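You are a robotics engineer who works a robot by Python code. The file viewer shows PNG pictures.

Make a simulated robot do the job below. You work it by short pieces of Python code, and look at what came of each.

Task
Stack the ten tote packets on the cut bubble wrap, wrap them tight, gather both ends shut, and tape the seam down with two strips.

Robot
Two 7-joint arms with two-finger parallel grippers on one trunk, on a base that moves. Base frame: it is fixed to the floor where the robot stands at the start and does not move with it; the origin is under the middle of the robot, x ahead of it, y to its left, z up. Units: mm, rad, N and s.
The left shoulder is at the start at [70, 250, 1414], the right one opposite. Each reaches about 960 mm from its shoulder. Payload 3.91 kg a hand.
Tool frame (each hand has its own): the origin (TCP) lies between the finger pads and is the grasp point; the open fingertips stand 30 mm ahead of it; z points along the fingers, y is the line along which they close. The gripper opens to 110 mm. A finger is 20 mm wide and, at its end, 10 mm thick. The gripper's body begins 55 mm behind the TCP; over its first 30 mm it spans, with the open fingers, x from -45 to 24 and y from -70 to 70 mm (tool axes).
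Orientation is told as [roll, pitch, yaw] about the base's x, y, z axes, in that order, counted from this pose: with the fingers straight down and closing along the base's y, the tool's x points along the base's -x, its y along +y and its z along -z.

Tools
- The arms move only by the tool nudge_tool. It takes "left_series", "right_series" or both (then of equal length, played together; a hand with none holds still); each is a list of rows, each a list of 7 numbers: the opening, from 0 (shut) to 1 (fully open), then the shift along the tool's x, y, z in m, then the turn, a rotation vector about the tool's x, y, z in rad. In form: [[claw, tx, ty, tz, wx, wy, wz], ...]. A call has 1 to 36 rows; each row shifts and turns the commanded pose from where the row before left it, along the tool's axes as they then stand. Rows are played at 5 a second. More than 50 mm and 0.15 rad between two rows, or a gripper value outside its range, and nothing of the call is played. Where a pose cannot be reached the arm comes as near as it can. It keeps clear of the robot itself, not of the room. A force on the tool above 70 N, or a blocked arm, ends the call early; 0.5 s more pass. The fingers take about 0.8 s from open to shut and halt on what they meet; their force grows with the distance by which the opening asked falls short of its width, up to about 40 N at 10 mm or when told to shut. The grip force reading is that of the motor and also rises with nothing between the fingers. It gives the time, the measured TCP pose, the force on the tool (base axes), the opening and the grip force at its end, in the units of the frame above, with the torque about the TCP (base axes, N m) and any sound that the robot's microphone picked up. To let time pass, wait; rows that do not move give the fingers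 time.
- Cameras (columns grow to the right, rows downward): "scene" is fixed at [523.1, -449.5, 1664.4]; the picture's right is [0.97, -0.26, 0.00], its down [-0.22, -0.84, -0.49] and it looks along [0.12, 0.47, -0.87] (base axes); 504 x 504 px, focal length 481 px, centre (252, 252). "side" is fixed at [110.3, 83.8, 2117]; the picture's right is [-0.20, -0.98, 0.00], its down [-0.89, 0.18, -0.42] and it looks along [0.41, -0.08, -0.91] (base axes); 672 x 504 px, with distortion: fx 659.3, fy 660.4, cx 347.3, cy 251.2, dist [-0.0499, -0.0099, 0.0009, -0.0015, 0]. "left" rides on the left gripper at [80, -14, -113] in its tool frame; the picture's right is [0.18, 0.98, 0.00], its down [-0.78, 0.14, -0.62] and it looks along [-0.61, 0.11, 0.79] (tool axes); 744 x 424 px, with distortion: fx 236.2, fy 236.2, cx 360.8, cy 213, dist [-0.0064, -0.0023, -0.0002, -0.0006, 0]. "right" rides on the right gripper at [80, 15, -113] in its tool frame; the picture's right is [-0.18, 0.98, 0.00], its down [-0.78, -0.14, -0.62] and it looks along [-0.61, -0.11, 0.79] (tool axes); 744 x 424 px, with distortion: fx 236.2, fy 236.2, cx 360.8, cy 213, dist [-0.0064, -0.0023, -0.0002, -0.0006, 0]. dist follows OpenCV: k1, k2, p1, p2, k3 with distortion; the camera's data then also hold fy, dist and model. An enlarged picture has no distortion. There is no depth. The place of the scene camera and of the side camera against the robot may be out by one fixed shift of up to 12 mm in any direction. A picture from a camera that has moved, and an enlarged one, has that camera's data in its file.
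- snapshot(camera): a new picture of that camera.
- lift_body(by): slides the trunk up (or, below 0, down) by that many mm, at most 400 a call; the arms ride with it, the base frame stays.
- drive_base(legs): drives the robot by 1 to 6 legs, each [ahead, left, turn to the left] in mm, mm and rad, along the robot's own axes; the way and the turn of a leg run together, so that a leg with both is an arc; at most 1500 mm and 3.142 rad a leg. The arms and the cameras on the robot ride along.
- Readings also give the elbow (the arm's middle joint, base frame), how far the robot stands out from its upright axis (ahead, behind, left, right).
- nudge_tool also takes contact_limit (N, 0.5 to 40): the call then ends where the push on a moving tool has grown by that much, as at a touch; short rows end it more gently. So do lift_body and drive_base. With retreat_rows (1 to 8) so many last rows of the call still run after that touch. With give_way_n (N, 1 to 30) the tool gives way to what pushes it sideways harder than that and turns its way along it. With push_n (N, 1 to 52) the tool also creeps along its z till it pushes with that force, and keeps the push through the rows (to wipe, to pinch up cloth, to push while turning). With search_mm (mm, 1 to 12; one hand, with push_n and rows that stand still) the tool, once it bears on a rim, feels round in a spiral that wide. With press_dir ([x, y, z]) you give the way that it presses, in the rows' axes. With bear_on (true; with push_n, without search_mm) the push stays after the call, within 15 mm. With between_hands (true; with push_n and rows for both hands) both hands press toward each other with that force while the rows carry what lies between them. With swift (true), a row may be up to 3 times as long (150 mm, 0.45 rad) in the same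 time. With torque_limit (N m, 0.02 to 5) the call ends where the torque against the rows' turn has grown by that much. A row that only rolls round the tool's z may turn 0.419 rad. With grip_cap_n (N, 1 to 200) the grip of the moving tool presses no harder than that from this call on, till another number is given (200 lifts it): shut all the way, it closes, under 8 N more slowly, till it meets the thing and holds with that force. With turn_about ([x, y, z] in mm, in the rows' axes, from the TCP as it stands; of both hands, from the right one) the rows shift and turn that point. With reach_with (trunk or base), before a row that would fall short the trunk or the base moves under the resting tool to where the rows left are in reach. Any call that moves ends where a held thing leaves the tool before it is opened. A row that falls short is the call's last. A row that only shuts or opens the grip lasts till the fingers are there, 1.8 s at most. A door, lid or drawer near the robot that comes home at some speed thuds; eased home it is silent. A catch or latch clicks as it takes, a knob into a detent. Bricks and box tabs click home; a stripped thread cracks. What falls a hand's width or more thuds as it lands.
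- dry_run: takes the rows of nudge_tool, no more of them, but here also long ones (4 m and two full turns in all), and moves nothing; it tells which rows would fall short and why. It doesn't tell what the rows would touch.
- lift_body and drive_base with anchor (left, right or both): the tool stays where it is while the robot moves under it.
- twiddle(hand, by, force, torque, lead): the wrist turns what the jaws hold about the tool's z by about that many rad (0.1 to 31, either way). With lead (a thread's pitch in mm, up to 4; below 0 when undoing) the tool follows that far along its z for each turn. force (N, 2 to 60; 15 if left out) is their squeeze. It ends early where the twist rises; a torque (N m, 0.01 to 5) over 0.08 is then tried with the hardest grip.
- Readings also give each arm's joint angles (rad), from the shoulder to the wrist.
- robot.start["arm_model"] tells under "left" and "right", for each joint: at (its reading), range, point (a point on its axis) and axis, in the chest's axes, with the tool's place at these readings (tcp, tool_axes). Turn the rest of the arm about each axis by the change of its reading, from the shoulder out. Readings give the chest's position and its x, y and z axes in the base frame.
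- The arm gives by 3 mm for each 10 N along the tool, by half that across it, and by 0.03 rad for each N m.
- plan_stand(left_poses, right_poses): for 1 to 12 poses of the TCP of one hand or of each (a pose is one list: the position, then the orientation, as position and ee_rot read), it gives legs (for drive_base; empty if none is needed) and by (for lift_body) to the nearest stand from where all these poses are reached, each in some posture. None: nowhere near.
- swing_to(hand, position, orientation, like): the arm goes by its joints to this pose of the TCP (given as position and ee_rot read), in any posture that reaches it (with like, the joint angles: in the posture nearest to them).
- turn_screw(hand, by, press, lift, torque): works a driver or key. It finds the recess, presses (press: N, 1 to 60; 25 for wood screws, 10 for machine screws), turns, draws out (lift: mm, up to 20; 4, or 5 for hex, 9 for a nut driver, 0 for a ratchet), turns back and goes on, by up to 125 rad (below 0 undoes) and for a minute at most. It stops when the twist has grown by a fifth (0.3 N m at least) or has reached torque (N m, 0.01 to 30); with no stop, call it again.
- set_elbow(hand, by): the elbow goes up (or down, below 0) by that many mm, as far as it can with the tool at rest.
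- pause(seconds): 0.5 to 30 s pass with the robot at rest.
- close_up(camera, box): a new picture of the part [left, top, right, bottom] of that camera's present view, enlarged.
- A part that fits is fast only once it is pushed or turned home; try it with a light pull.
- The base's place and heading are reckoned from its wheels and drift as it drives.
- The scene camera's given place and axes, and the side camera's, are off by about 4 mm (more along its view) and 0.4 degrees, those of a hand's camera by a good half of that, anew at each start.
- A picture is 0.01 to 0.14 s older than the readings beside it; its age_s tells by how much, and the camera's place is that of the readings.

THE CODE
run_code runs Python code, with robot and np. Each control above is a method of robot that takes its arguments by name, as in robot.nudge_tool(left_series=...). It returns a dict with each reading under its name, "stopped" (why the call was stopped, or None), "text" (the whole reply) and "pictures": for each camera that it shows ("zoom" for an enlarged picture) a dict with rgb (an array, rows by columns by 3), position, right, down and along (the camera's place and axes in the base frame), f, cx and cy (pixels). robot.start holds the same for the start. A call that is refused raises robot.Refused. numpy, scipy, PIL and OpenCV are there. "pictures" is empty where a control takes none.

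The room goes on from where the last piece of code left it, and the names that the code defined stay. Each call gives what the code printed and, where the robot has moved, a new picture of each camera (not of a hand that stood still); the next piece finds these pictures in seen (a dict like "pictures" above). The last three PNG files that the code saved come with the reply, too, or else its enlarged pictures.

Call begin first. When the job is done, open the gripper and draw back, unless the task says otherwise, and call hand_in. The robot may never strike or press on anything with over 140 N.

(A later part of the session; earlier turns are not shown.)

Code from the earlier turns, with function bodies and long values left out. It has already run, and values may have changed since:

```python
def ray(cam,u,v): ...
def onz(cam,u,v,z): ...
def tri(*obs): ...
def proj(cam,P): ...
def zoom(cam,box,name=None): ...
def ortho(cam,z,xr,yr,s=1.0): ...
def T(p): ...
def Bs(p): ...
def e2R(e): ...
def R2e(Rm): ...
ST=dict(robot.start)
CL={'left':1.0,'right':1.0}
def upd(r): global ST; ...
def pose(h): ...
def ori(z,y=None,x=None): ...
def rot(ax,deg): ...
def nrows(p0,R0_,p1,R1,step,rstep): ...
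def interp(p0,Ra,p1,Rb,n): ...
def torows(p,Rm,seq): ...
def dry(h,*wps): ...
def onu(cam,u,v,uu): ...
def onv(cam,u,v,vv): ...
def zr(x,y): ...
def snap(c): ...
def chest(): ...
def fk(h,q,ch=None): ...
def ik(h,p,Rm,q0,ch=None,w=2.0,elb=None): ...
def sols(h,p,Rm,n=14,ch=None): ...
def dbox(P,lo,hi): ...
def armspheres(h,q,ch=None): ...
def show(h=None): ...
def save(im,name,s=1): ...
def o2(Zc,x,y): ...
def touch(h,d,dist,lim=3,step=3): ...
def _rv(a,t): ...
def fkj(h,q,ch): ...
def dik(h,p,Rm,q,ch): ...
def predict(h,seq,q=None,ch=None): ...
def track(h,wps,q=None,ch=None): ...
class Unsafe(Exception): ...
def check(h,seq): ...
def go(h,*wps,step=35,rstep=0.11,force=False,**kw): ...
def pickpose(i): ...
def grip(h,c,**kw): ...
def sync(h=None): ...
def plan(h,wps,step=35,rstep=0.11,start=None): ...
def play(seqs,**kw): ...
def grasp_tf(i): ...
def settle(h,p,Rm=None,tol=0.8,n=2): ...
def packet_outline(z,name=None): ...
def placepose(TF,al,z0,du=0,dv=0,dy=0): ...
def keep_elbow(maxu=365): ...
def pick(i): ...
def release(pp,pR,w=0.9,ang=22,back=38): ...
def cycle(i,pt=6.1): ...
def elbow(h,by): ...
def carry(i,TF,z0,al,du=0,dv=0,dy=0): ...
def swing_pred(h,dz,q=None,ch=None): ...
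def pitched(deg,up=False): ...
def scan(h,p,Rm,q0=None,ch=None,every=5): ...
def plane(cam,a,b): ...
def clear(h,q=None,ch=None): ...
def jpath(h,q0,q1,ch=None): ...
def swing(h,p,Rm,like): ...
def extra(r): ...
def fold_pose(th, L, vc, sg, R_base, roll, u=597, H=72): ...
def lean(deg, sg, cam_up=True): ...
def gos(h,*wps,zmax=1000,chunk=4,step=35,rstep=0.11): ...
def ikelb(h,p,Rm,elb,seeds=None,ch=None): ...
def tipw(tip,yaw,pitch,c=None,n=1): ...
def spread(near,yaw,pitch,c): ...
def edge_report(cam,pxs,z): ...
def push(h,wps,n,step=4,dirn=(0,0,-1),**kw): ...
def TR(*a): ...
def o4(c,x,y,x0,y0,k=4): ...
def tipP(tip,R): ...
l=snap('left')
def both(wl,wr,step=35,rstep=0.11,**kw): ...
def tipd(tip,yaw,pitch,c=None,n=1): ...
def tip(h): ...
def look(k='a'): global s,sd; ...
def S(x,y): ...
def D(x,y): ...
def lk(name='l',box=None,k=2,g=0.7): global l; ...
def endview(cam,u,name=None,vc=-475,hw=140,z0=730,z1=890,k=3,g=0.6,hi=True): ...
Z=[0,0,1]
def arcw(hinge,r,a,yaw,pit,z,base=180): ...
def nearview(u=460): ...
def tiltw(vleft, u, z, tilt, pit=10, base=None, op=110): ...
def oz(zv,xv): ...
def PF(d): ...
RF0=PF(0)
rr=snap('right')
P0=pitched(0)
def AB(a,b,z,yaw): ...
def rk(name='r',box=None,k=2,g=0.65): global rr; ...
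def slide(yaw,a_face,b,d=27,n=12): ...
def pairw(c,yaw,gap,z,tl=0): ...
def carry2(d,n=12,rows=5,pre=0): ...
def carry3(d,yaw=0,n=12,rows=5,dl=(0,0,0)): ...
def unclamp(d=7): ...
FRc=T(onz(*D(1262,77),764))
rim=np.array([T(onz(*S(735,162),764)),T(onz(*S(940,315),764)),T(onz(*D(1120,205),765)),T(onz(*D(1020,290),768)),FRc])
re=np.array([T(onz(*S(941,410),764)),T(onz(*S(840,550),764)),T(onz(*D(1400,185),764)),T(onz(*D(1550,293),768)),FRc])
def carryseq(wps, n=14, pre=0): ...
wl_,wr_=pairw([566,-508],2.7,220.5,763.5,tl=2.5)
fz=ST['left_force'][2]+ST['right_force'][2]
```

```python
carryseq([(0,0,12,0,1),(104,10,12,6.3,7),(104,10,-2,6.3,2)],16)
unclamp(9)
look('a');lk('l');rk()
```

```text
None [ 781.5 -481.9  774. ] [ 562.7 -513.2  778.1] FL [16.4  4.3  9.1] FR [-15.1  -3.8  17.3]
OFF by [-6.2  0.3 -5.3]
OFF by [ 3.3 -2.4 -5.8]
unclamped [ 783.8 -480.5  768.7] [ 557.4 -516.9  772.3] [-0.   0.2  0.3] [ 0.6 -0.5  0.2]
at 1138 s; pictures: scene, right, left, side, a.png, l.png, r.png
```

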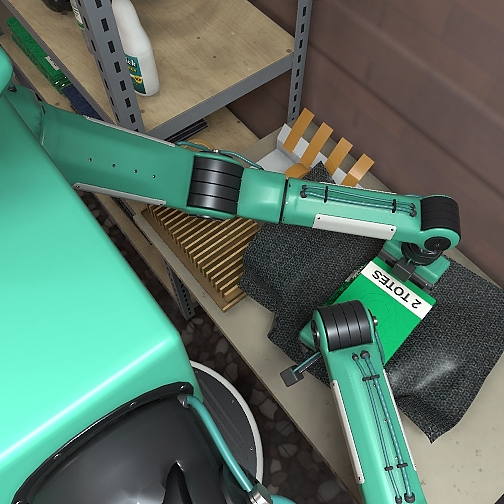

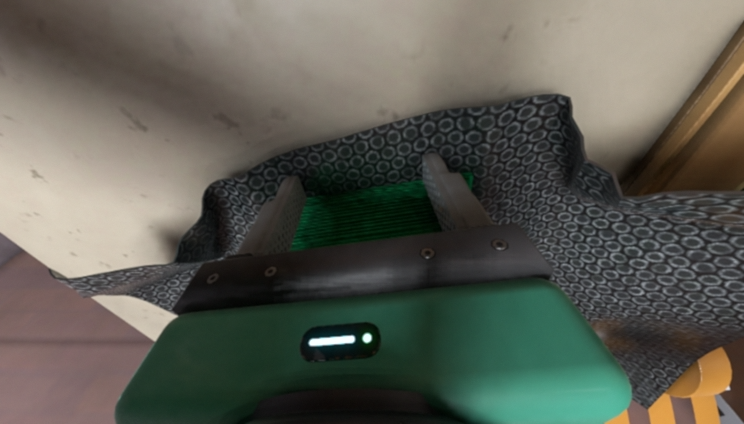

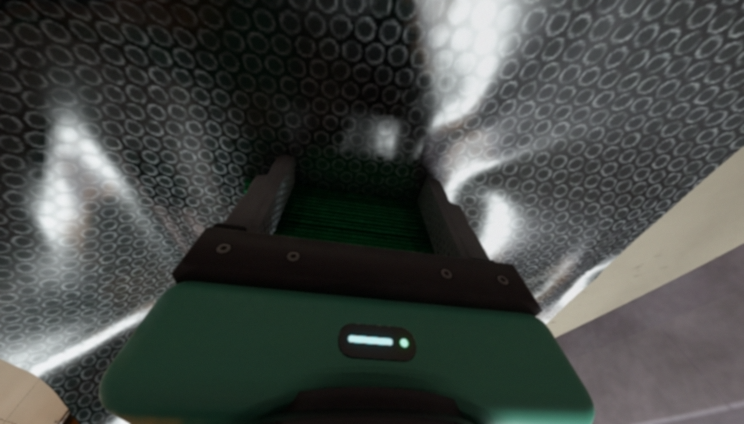

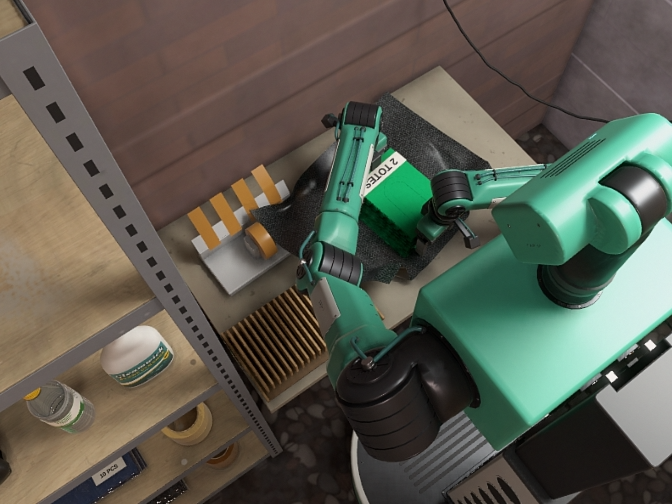

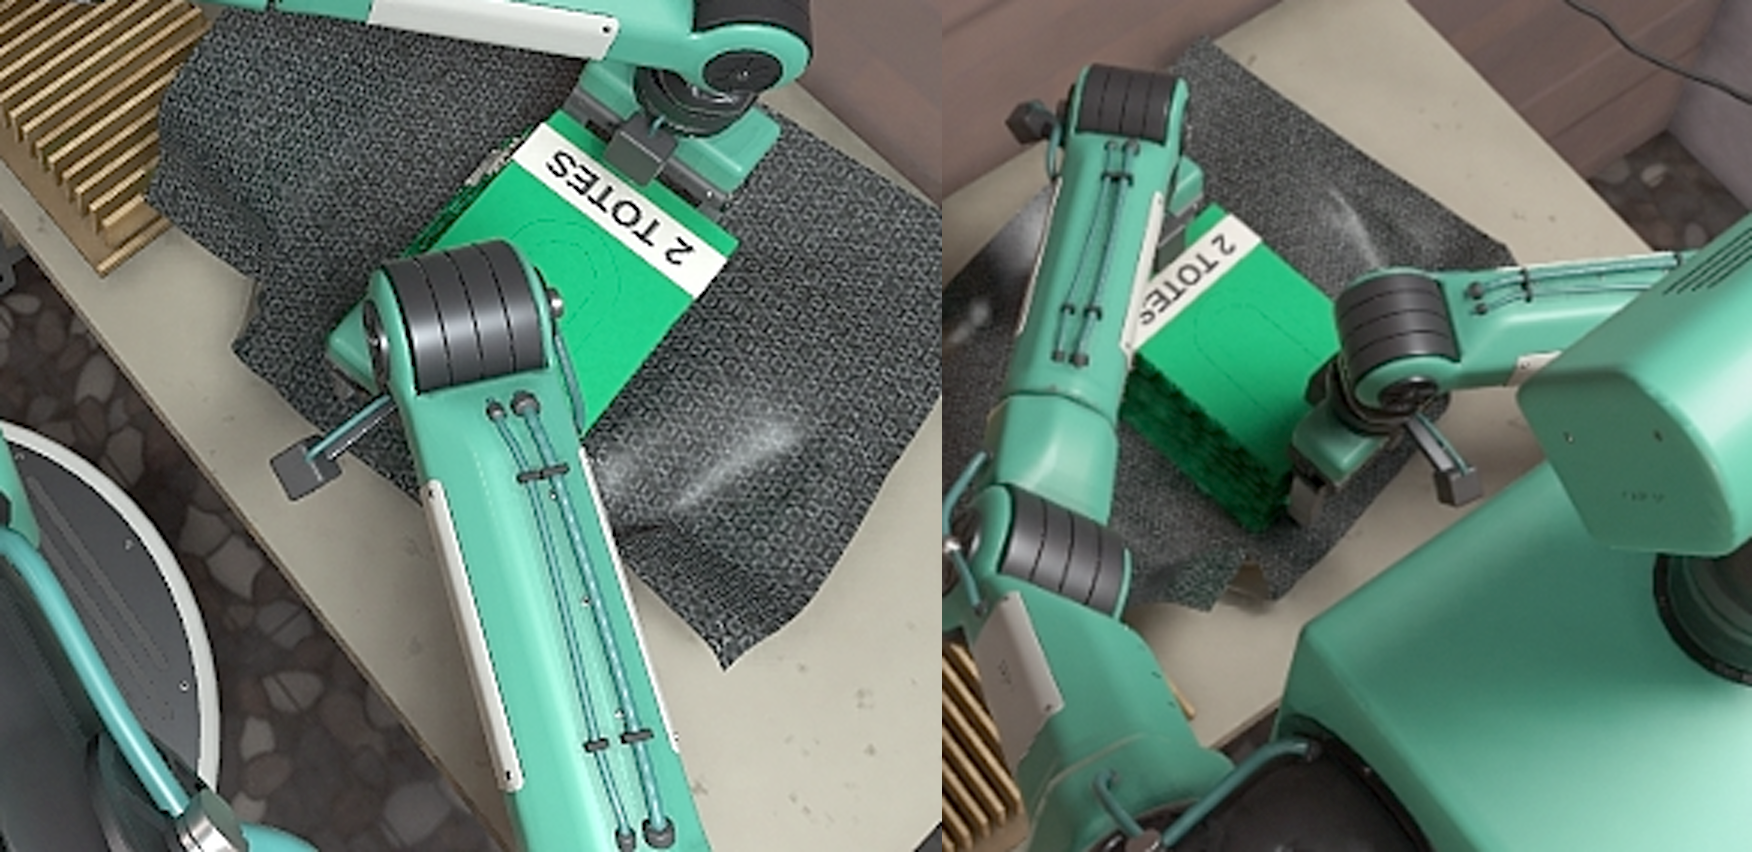

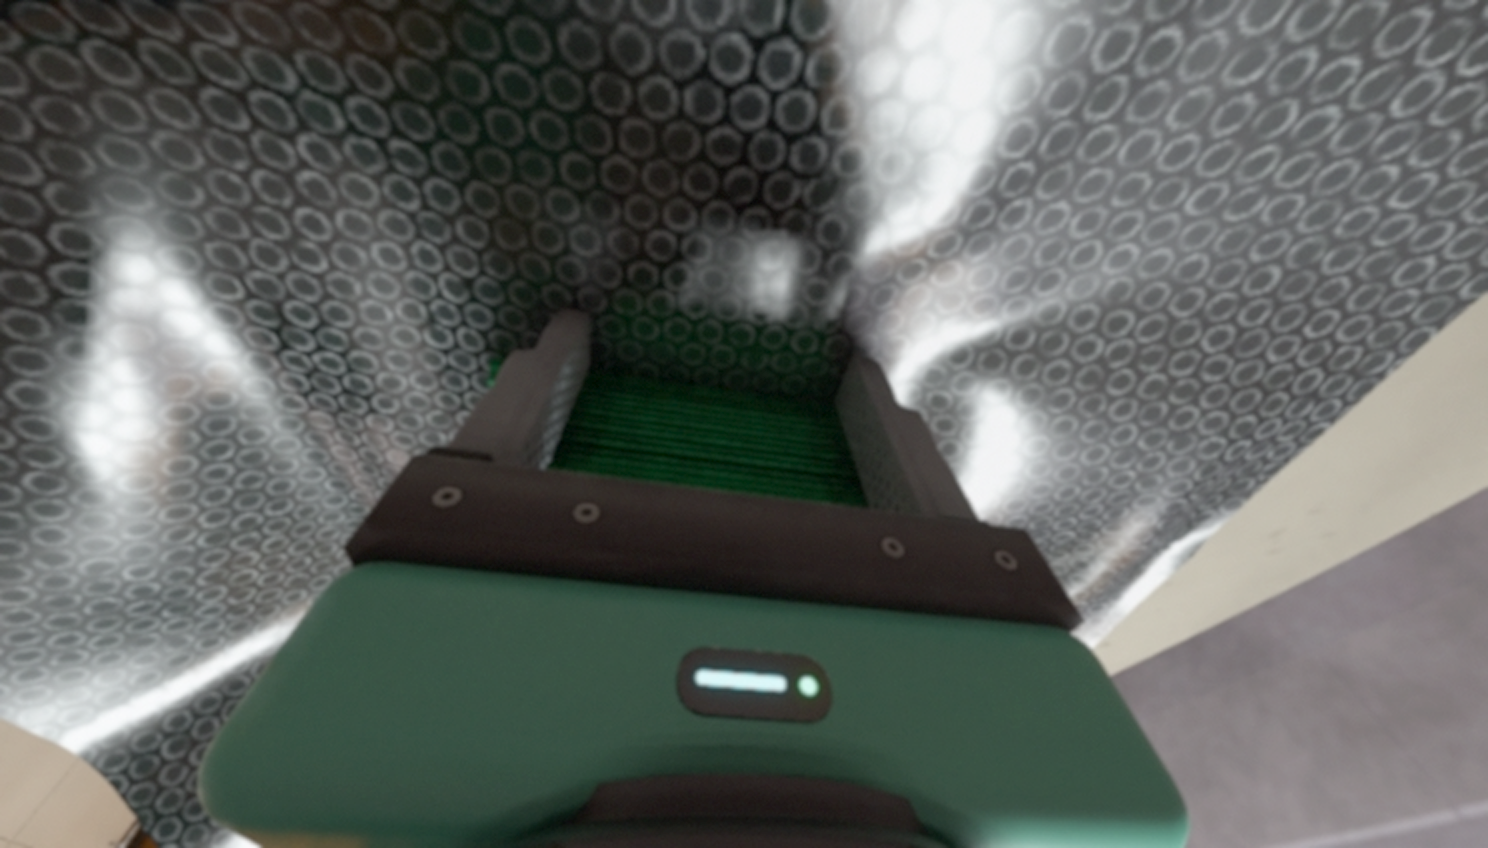

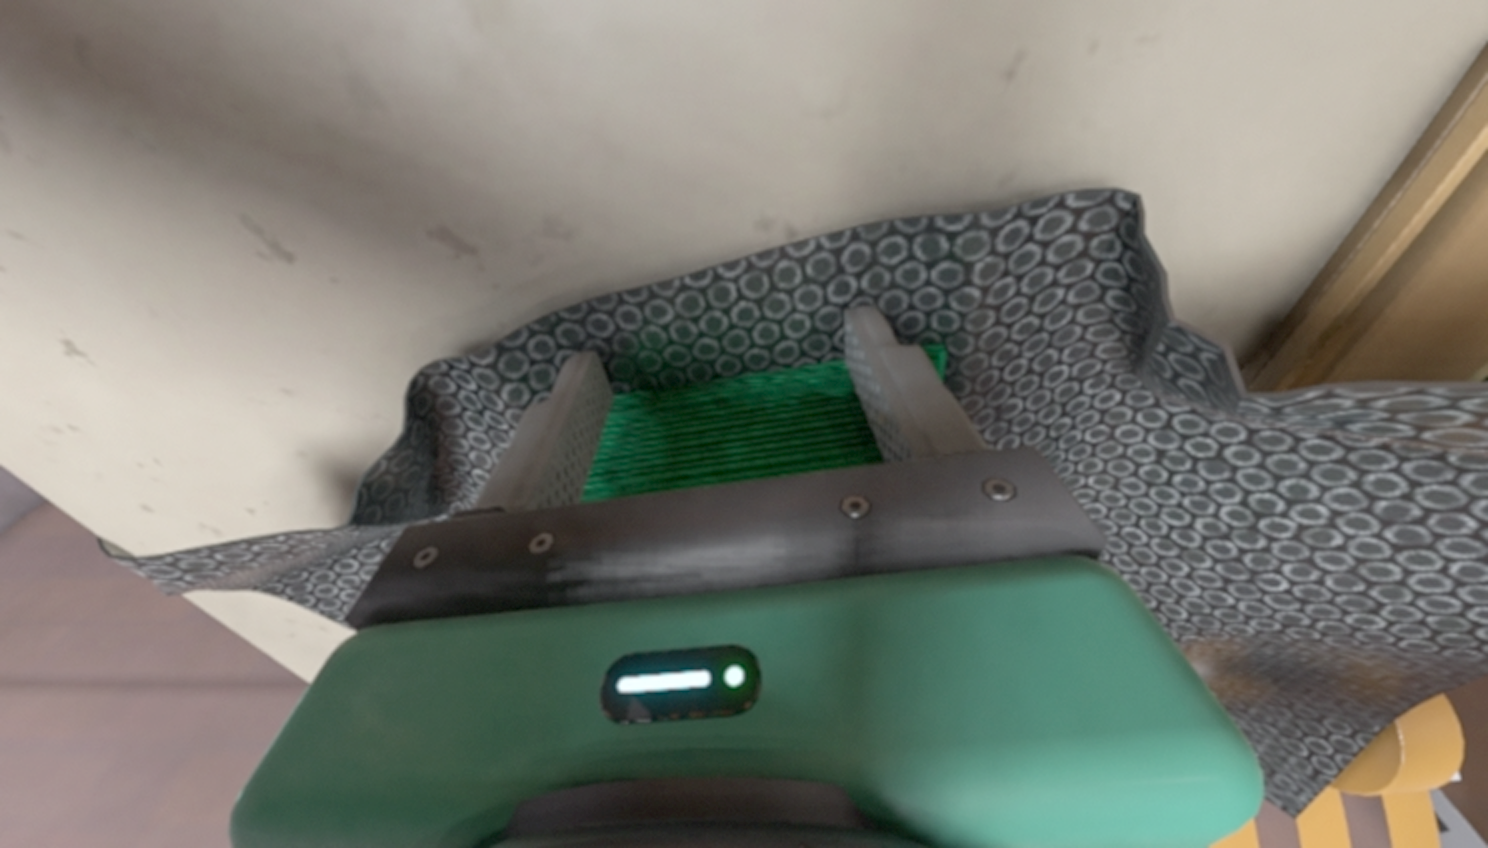

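```python
for p in [(520,330),(700,272),(850,230),(1000,207),(1120,190)]: print('near rim',T(onz(*o2(rr,*p),766))@rot(Z,9))
print('bottom',T(onz(*o2(rr,945,346),769))@rot(Z,9),T(onz(*o2(rr,615,395),769))@rot(Z,9))
re=np.array([T(onz(*S(938,410),764)),T(onz(*S(870,505),764)),T(onz(*D(1300,108),764)),T(onz(*D(1400,178),764)),T(onz(*D(1215,40),764))]);print(re,re@rot(Z,9))
cc=(tip('left')+tip('right'))[:2]/2;print(cc)
wl_,wr_=pairw(cc,9,226,767,tl=0);both([wl_],[wr_])
wl_,wr_=pairw(cc,9,222.5,767,tl=0);both([wl_],[wr_])
W=[pairw(cc+(np.array([618,-505])-cc)*t,9-11*t,223,767) for t in np.linspace(0.1,1,10)]
r=both([w[0] for w in W],[w[1] for w in W],step=40)
show();print(tip('left'),tip('right'))
look('a');lk('l');rk()
```

```text
near rim [ 451. -665.  766.]
near rim [ 442.  -598.9  766. ]
near rim [ 437.4 -551.2  766. ]
near rim [ 438.7 -507.1  766. ]
near rim [ 439.9 -473.1  766. ]
bottom [ 482.9 -518.8  769. ] [ 482.1 -640.4  769. ]
[[ 836.9 -713.   764. ]
 [ 754.8 -723.5  764. ]
 [ 846.1 -702.1  764. ]
 [ 743.  -725.4  764. ]
 [ 944.  -687.3  764. ]] [[ 715.  -835.1  764. ]
 [ 632.3 -832.7  764. ]
 [ 725.8 -825.8  764. ]
 [ 620.4 -832.7  764. ]
 [ 824.8 -826.5  764. ]]
[ 670.6 -498.7]
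left p [ 729.5 -509.2  796.9] z [-0.0, -0.0, -1.0] y [-0.04, -1.0, 0.0] w 88.3 g 0.1 F [3.4 1.1 1.9] elb [ 508.3 -209.2  999.9] q [0.71, -0.18, -1.03, 1.04, 0.51, -1.59, -2.21] {'table': 86, 'wall': 108}
right p [ 508.1 -499.8  797.1] z [-0.0, 0.0, -1.0] y [0.03, 1.0, 0.0] w 82.6 g 0.3 F [-3.1 -0.6  0.7] elb [ 341.8 -832.   965.8] q [0.27, 0.6, -1.05, 2.11, 0.53, -1.69, 1.18] {'cable': 86, 'table': 88}
[ 729.4 -509.3  766.9] [ 508.  -499.8  767.1]
at 1142 s; pictures: scene, right, left, side, a.png, l.png, r.png
```

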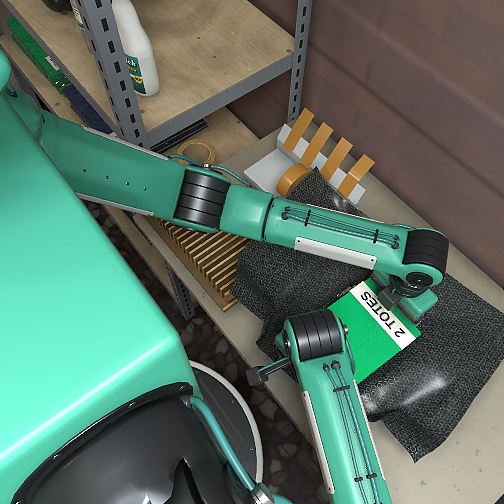

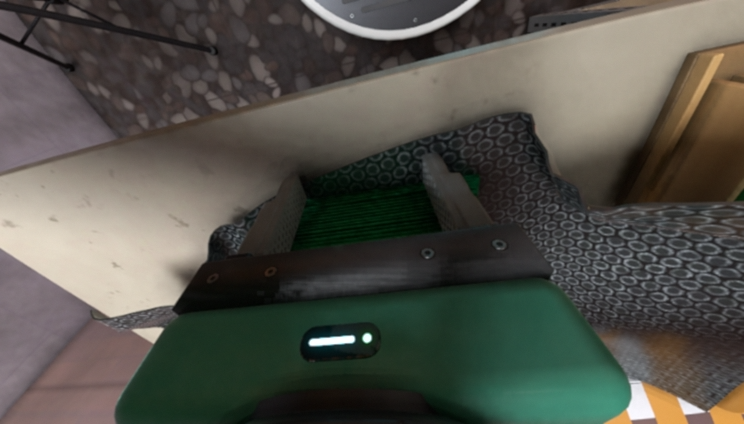

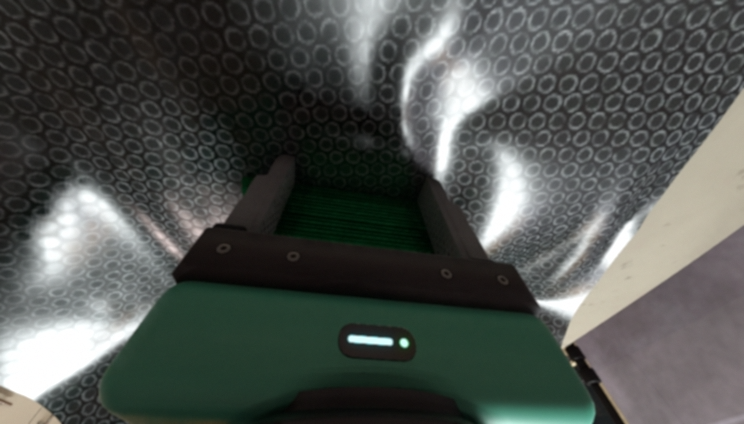

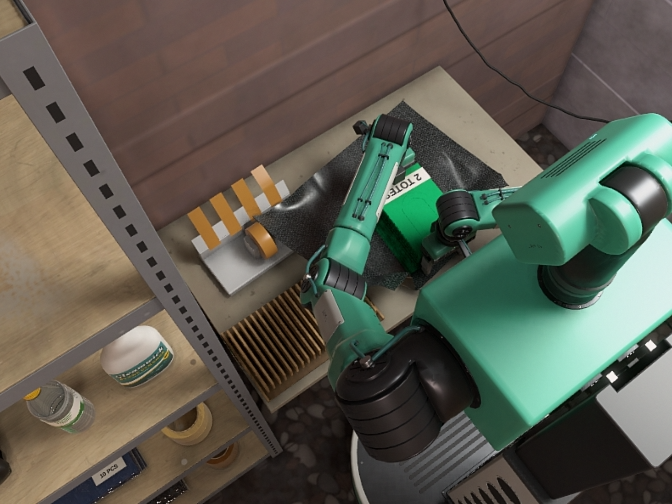

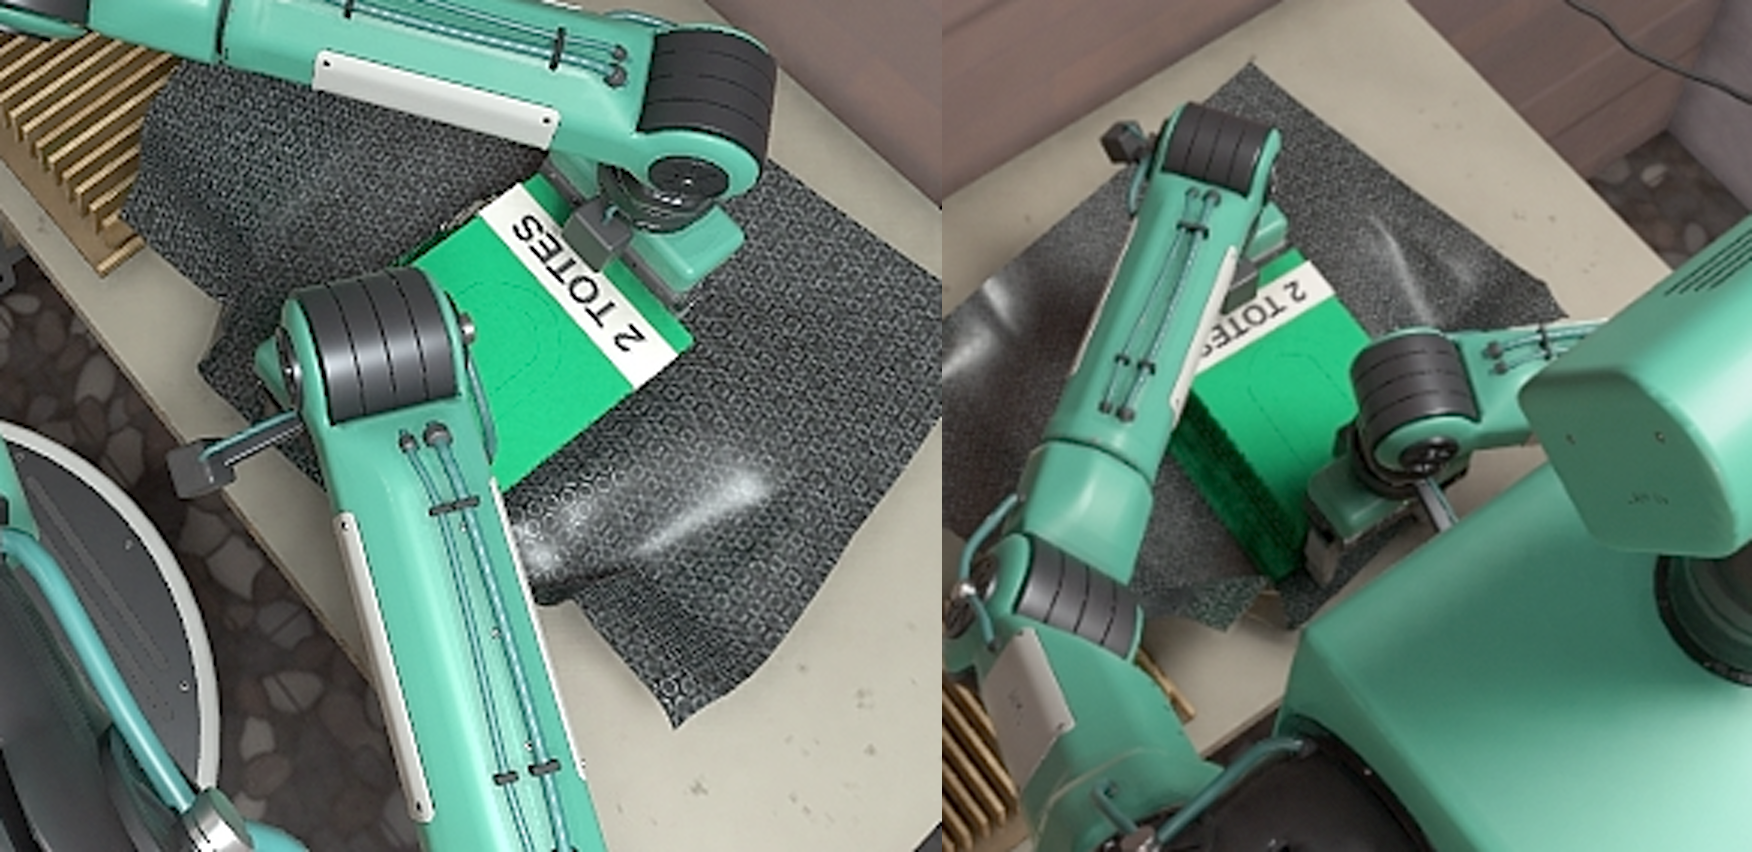

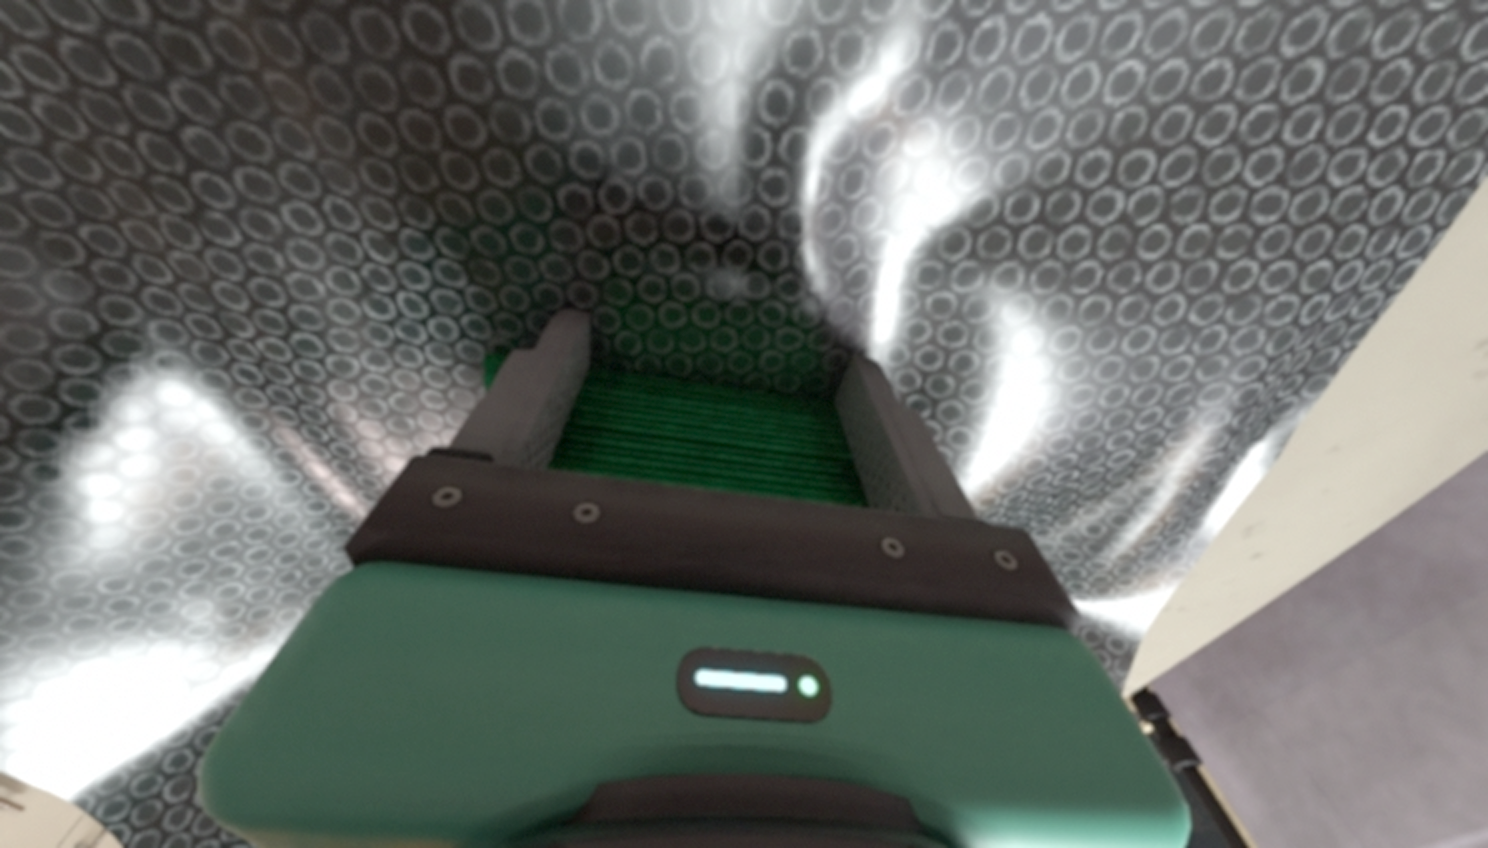

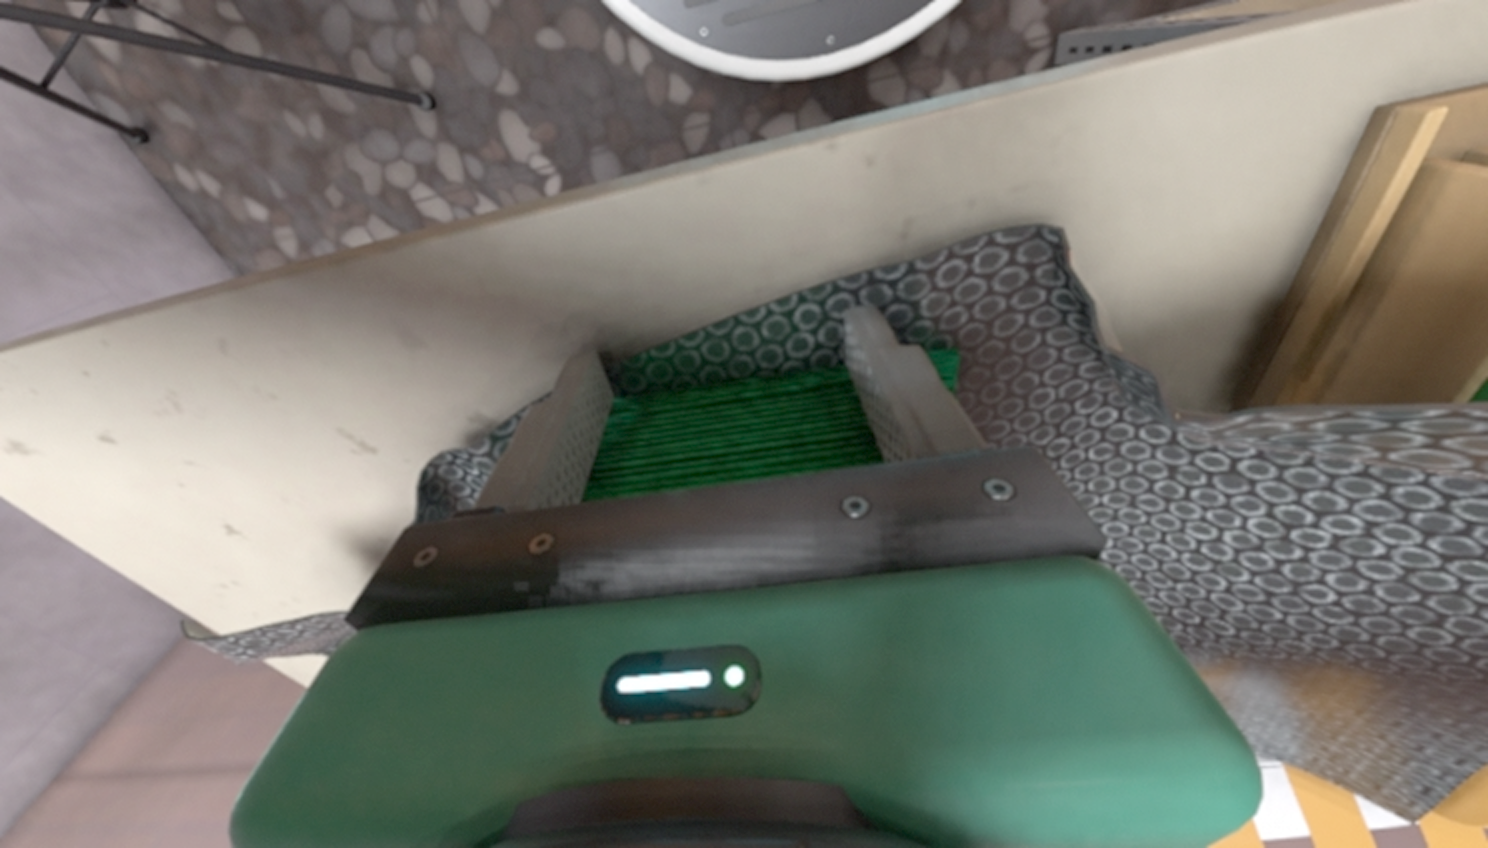

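```python
print('FR',T(onz(*D(1253,57),764)),'edge',T(onz(*S(941,415),764)),T(onz(*S(865,525),764)),'rim',T(onz(*S(775,158),764)),T(onz(*S(941,278),764)),T(onz(*D(1125,170),764)))
for p in [(620,358),(750,310),(900,263),(1020,228)]: print('near rim',T(onz(*o2(rr,*p),766)))
Ym=rot(Z,-12)
both([(tipP([733,-509,771],rot(Z,-2)@RF0),rot(Z,-2)@RF0)],[(tipP([495,-499,771],rot(Z,-2)@P0),rot(Z,-2)@P0)])
gos('right',(tipP([450,-490,790],P0),P0),(tipP([400,-472,790],Ym@P0),Ym@P0),zmax=985)
W=[]
for t in np.linspace(0.1,1,10):
    yw=-2-10*t;c=np.array([618,-503])+np.array([-82*t,3*t+8*t*t]);Y=rot(Z,yw)
    W.append((tipP(np.r_[c,771]+Y@[110.5,0,0],Y@RF0),Y@RF0,None,2))
r=go('left',*W)
show();print(tip('left'),tip('right'))
look('a');lk('l');rk()
```

```text
FR [ 910.9 -702.6  764. ] edge [ 835.7 -716.2  764. ] [ 742.6 -729.3  764. ] rim [ 896.9 -530.5  764. ] [ 912.8 -658.7  764. ] [ 881.  -545.9  764. ]
near rim [ 502.1 -536.9  766. ]
near rim [ 494.2 -489.3  766. ]
near rim [ 488.9 -441.6  766. ]
near rim [ 485.7 -407.2  766. ]
left p [ 642.8 -517.4  801.3] z [0.0, 0.0, -1.0] y [-0.21, -0.98, -0.0] w 88.3 g 0.1 F [ 0.5  1.  -1. ] elb [ 479.2 -183.8  968.6] q [0.61, -0.12, -1.14, 1.32, 0.5, -1.68, -2.2] {'table': 91}
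right p [ 400.9 -471.8  820.7] z [0.0, -0.0, -1.0] y [0.21, 0.98, -0.0] w 82.5 g 0.1 F [ 0.2 -0.5  0.6] elb [ 284.  -817.9  942.1] q [0.09, 0.56, -1.14, 2.31, 0.31, -1.81, 1.48] {'table': 116}
[ 642.9 -517.3  771.3] [ 400.9 -471.8  790.7]
at 1150 s; pictures: scene, right, left, side, a.png, l.png, r.png
```

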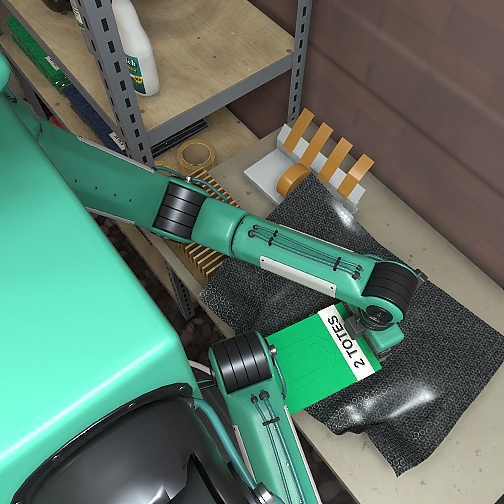

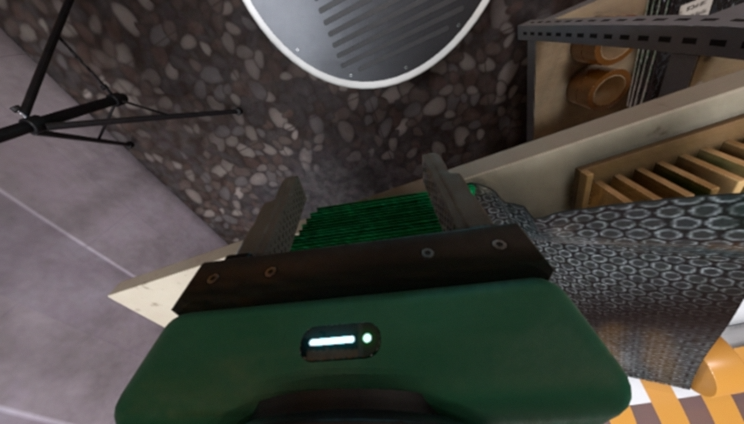

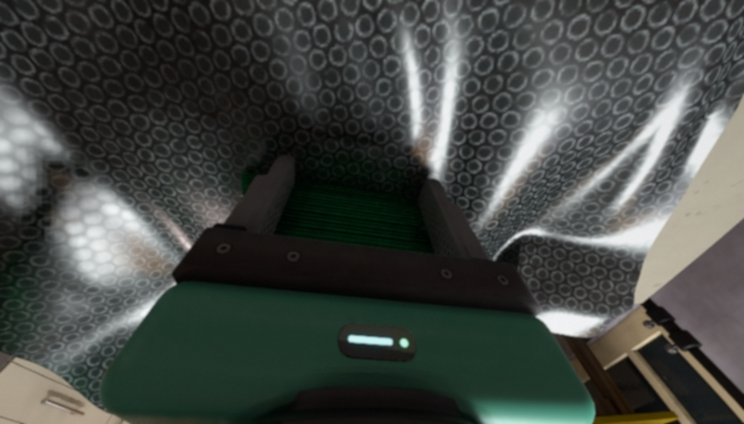

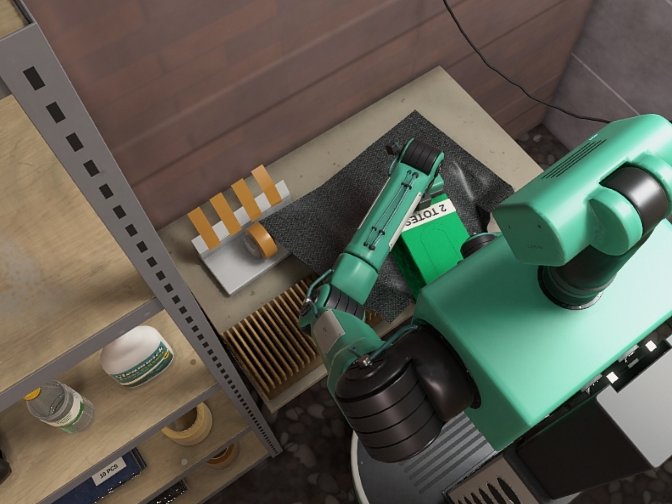

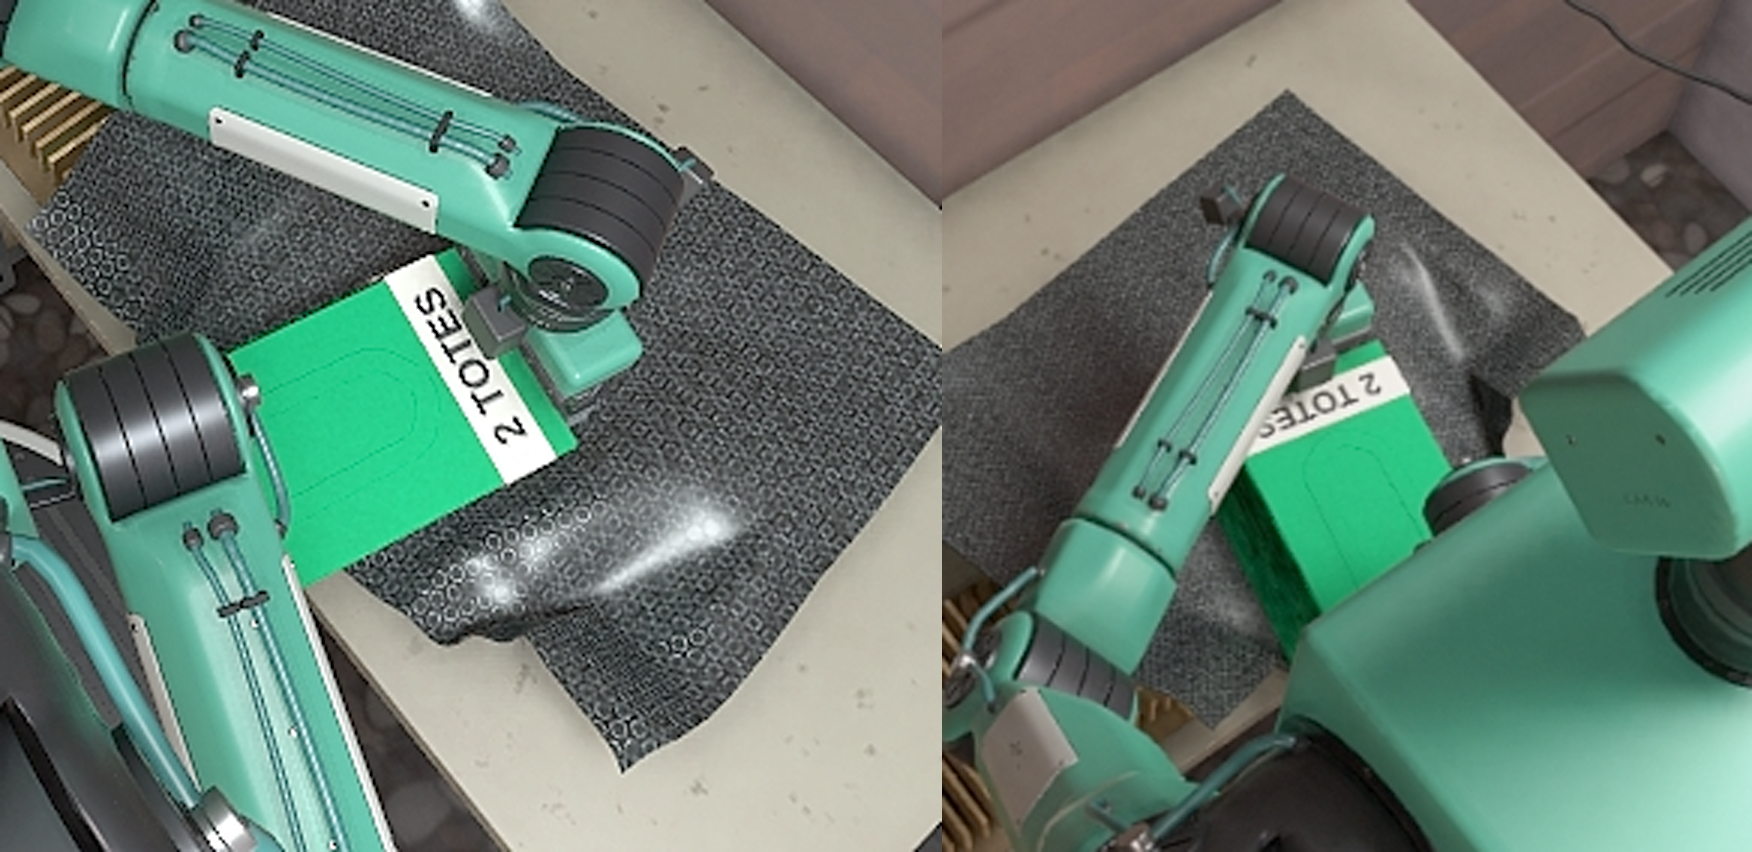

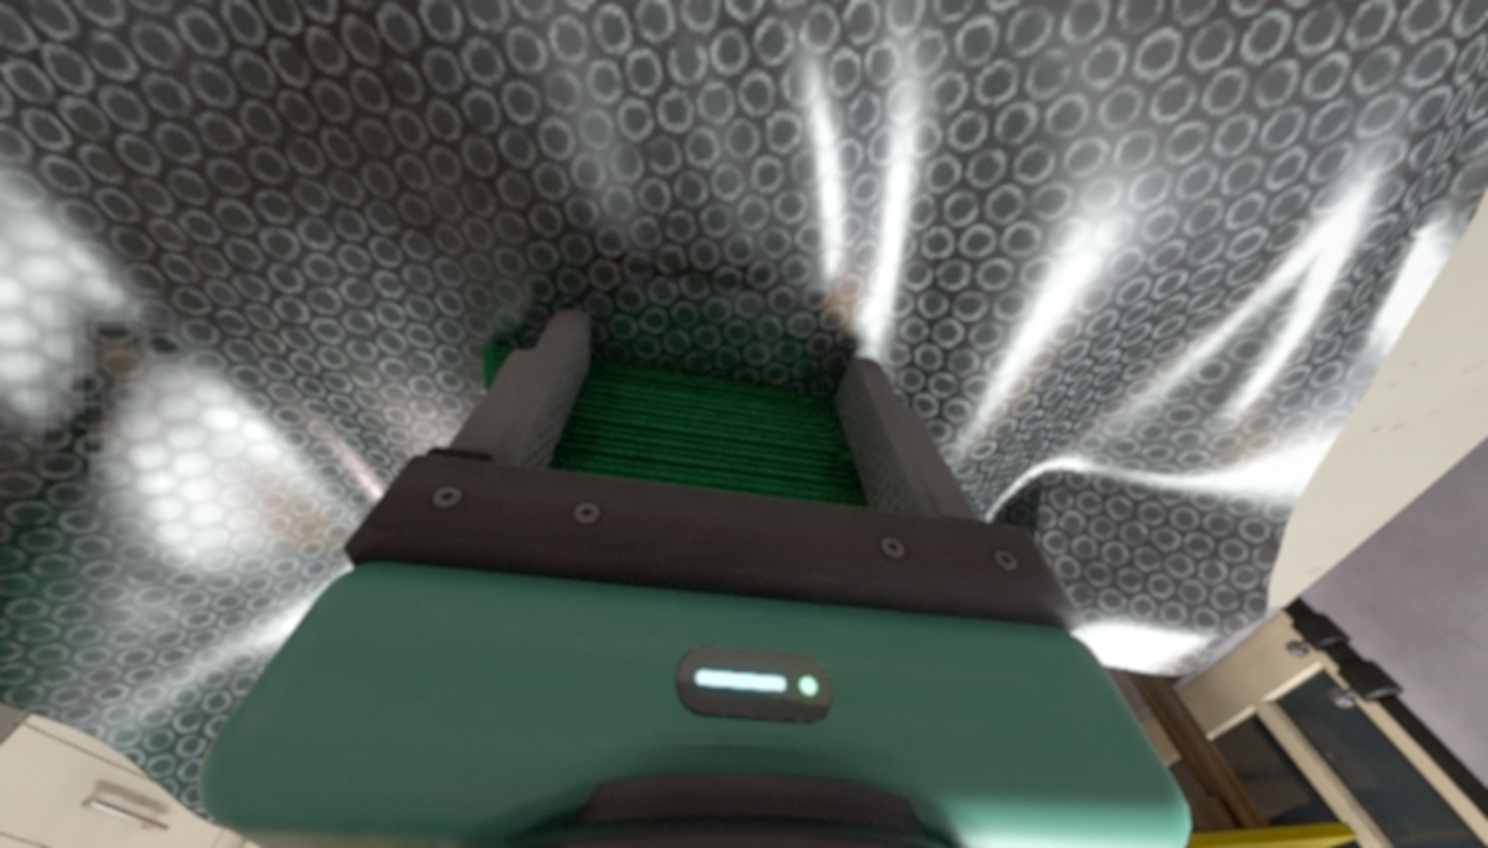

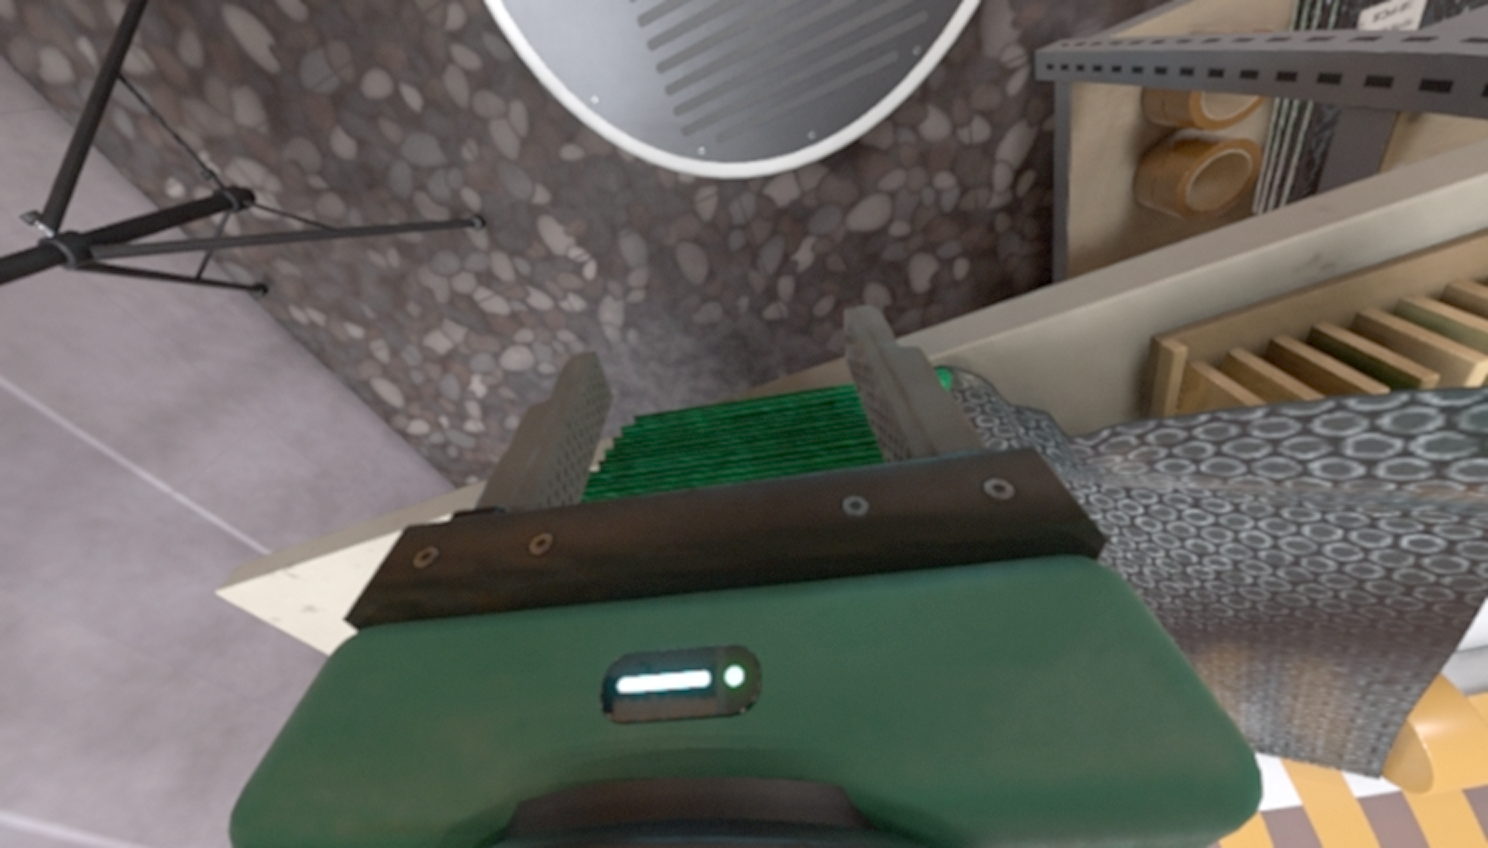

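```python
FRc=T(onz(*D(1286,90),764));print('FR',FRc)
rim=np.array([T(onz(*S(715,183),764)),T(onz(*S(941,352),764)),T(onz(*D(1150,207),765)),T(onz(*D(1050,288),768)),FRc]);print(rim)
re=np.array([T(onz(*S(941,425),764)),T(onz(*S(830,570),764)),T(onz(*D(1400,178),764)),T(onz(*D(1540,290),768)),FRc]);print(re)
for yw in (5,7,9):
    print(yw,np.round((rim@rot(Z,yw))[:,0],1),np.round((re@rot(Z,yw))[:,1],1))
print('near rim R',T(onz(*S(350,572),766))@rot(Z,7),T(onz(*S(410,615),766))@rot(Z,7))
print('bottom',T(onz(*o2(rr,950,368),768)),T(onz(*o2(rr,637,416),768)),T(onz(*o2(l,486,345),768)))
print('top',T(onz(*S(579,445),838)),T(onz(*S(452,250),838)),T(onz(*S(302,584),838)),T(onz(*S(225,353),838)))
```

```text
FR [ 867.5 -704.1  764. ]
[[ 849.6 -517.   764. ]
 [ 870.2 -690.4  764. ]
 [ 839.4 -540.6  765. ]
 [ 822.6 -429.   768. ]
 [ 867.5 -704.1  764. ]]
[[ 830.3 -720.2  764. ]
 [ 704.6 -732.8  764. ]
 [ 743.  -725.4  764. ]
 [ 593.5 -745.9  768. ]
 [ 867.5 -704.1  764. ]]
5 [801.3 806.7 789.1 782.1 802.8] [-789.8 -791.5 -787.4 -794.8 -777. ]
7 [780.2 779.6 767.2 764.2 775.2] [-816.  -813.3 -810.5 -812.7 -804.5]
9 [758.2 751.5 744.5 745.4 746.7] [-841.2 -834.1 -832.7 -829.6 -831.1]
near rim R [ 407.5 -605.6  766. ] [ 413.5 -647.4  766. ]
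bottom [ 451.9 -392.9  768. ] [ 425.  -522.2  768. ] [ 648.4 -435.6  768. ]
top [ 613.9 -587.9  838. ] [ 642.1 -453.9  838. ] [ 438.5 -545.3  838. ] [ 490.5 -416.5  838. ]
at 1150 s; pictures: none, as the robot has not moved
```

```python
wl_,wr_=pairw([534,-490],-12,228,772,tl=10);both([wl_],[wr_])
wl_,wr_=pairw([534,-490],-12,226,763.5,tl=10);both([wl_+(None,2)],[wr_+(None,2)])
wl_,wr_=pairw([534,-490],-12,219,763.5,tl=10);both([wl_+(None,2)],[wr_+(None,2)])
print(tip('left'),tip('right'),T(ST['left_force']),T(ST['right_force']))
carryseq([(0,0,14,0,3)],22,pre=6)
look('a');lk('l');rk()
```

```text
[ 641.5 -513.4  763.8] [ 429.2 -467.2  762.5] [1.5 0.1 5.3] [ 0.3  0.6 -0.2]
None [ 640.  -511.2  776.7] [ 429.  -466.1  776.9] FL [22.2 -6.7 -3.9] FR [-21.5   7.   -3. ]
at 1156 s; pictures: scene, right, left, side, a.png, l.png, r.png
```

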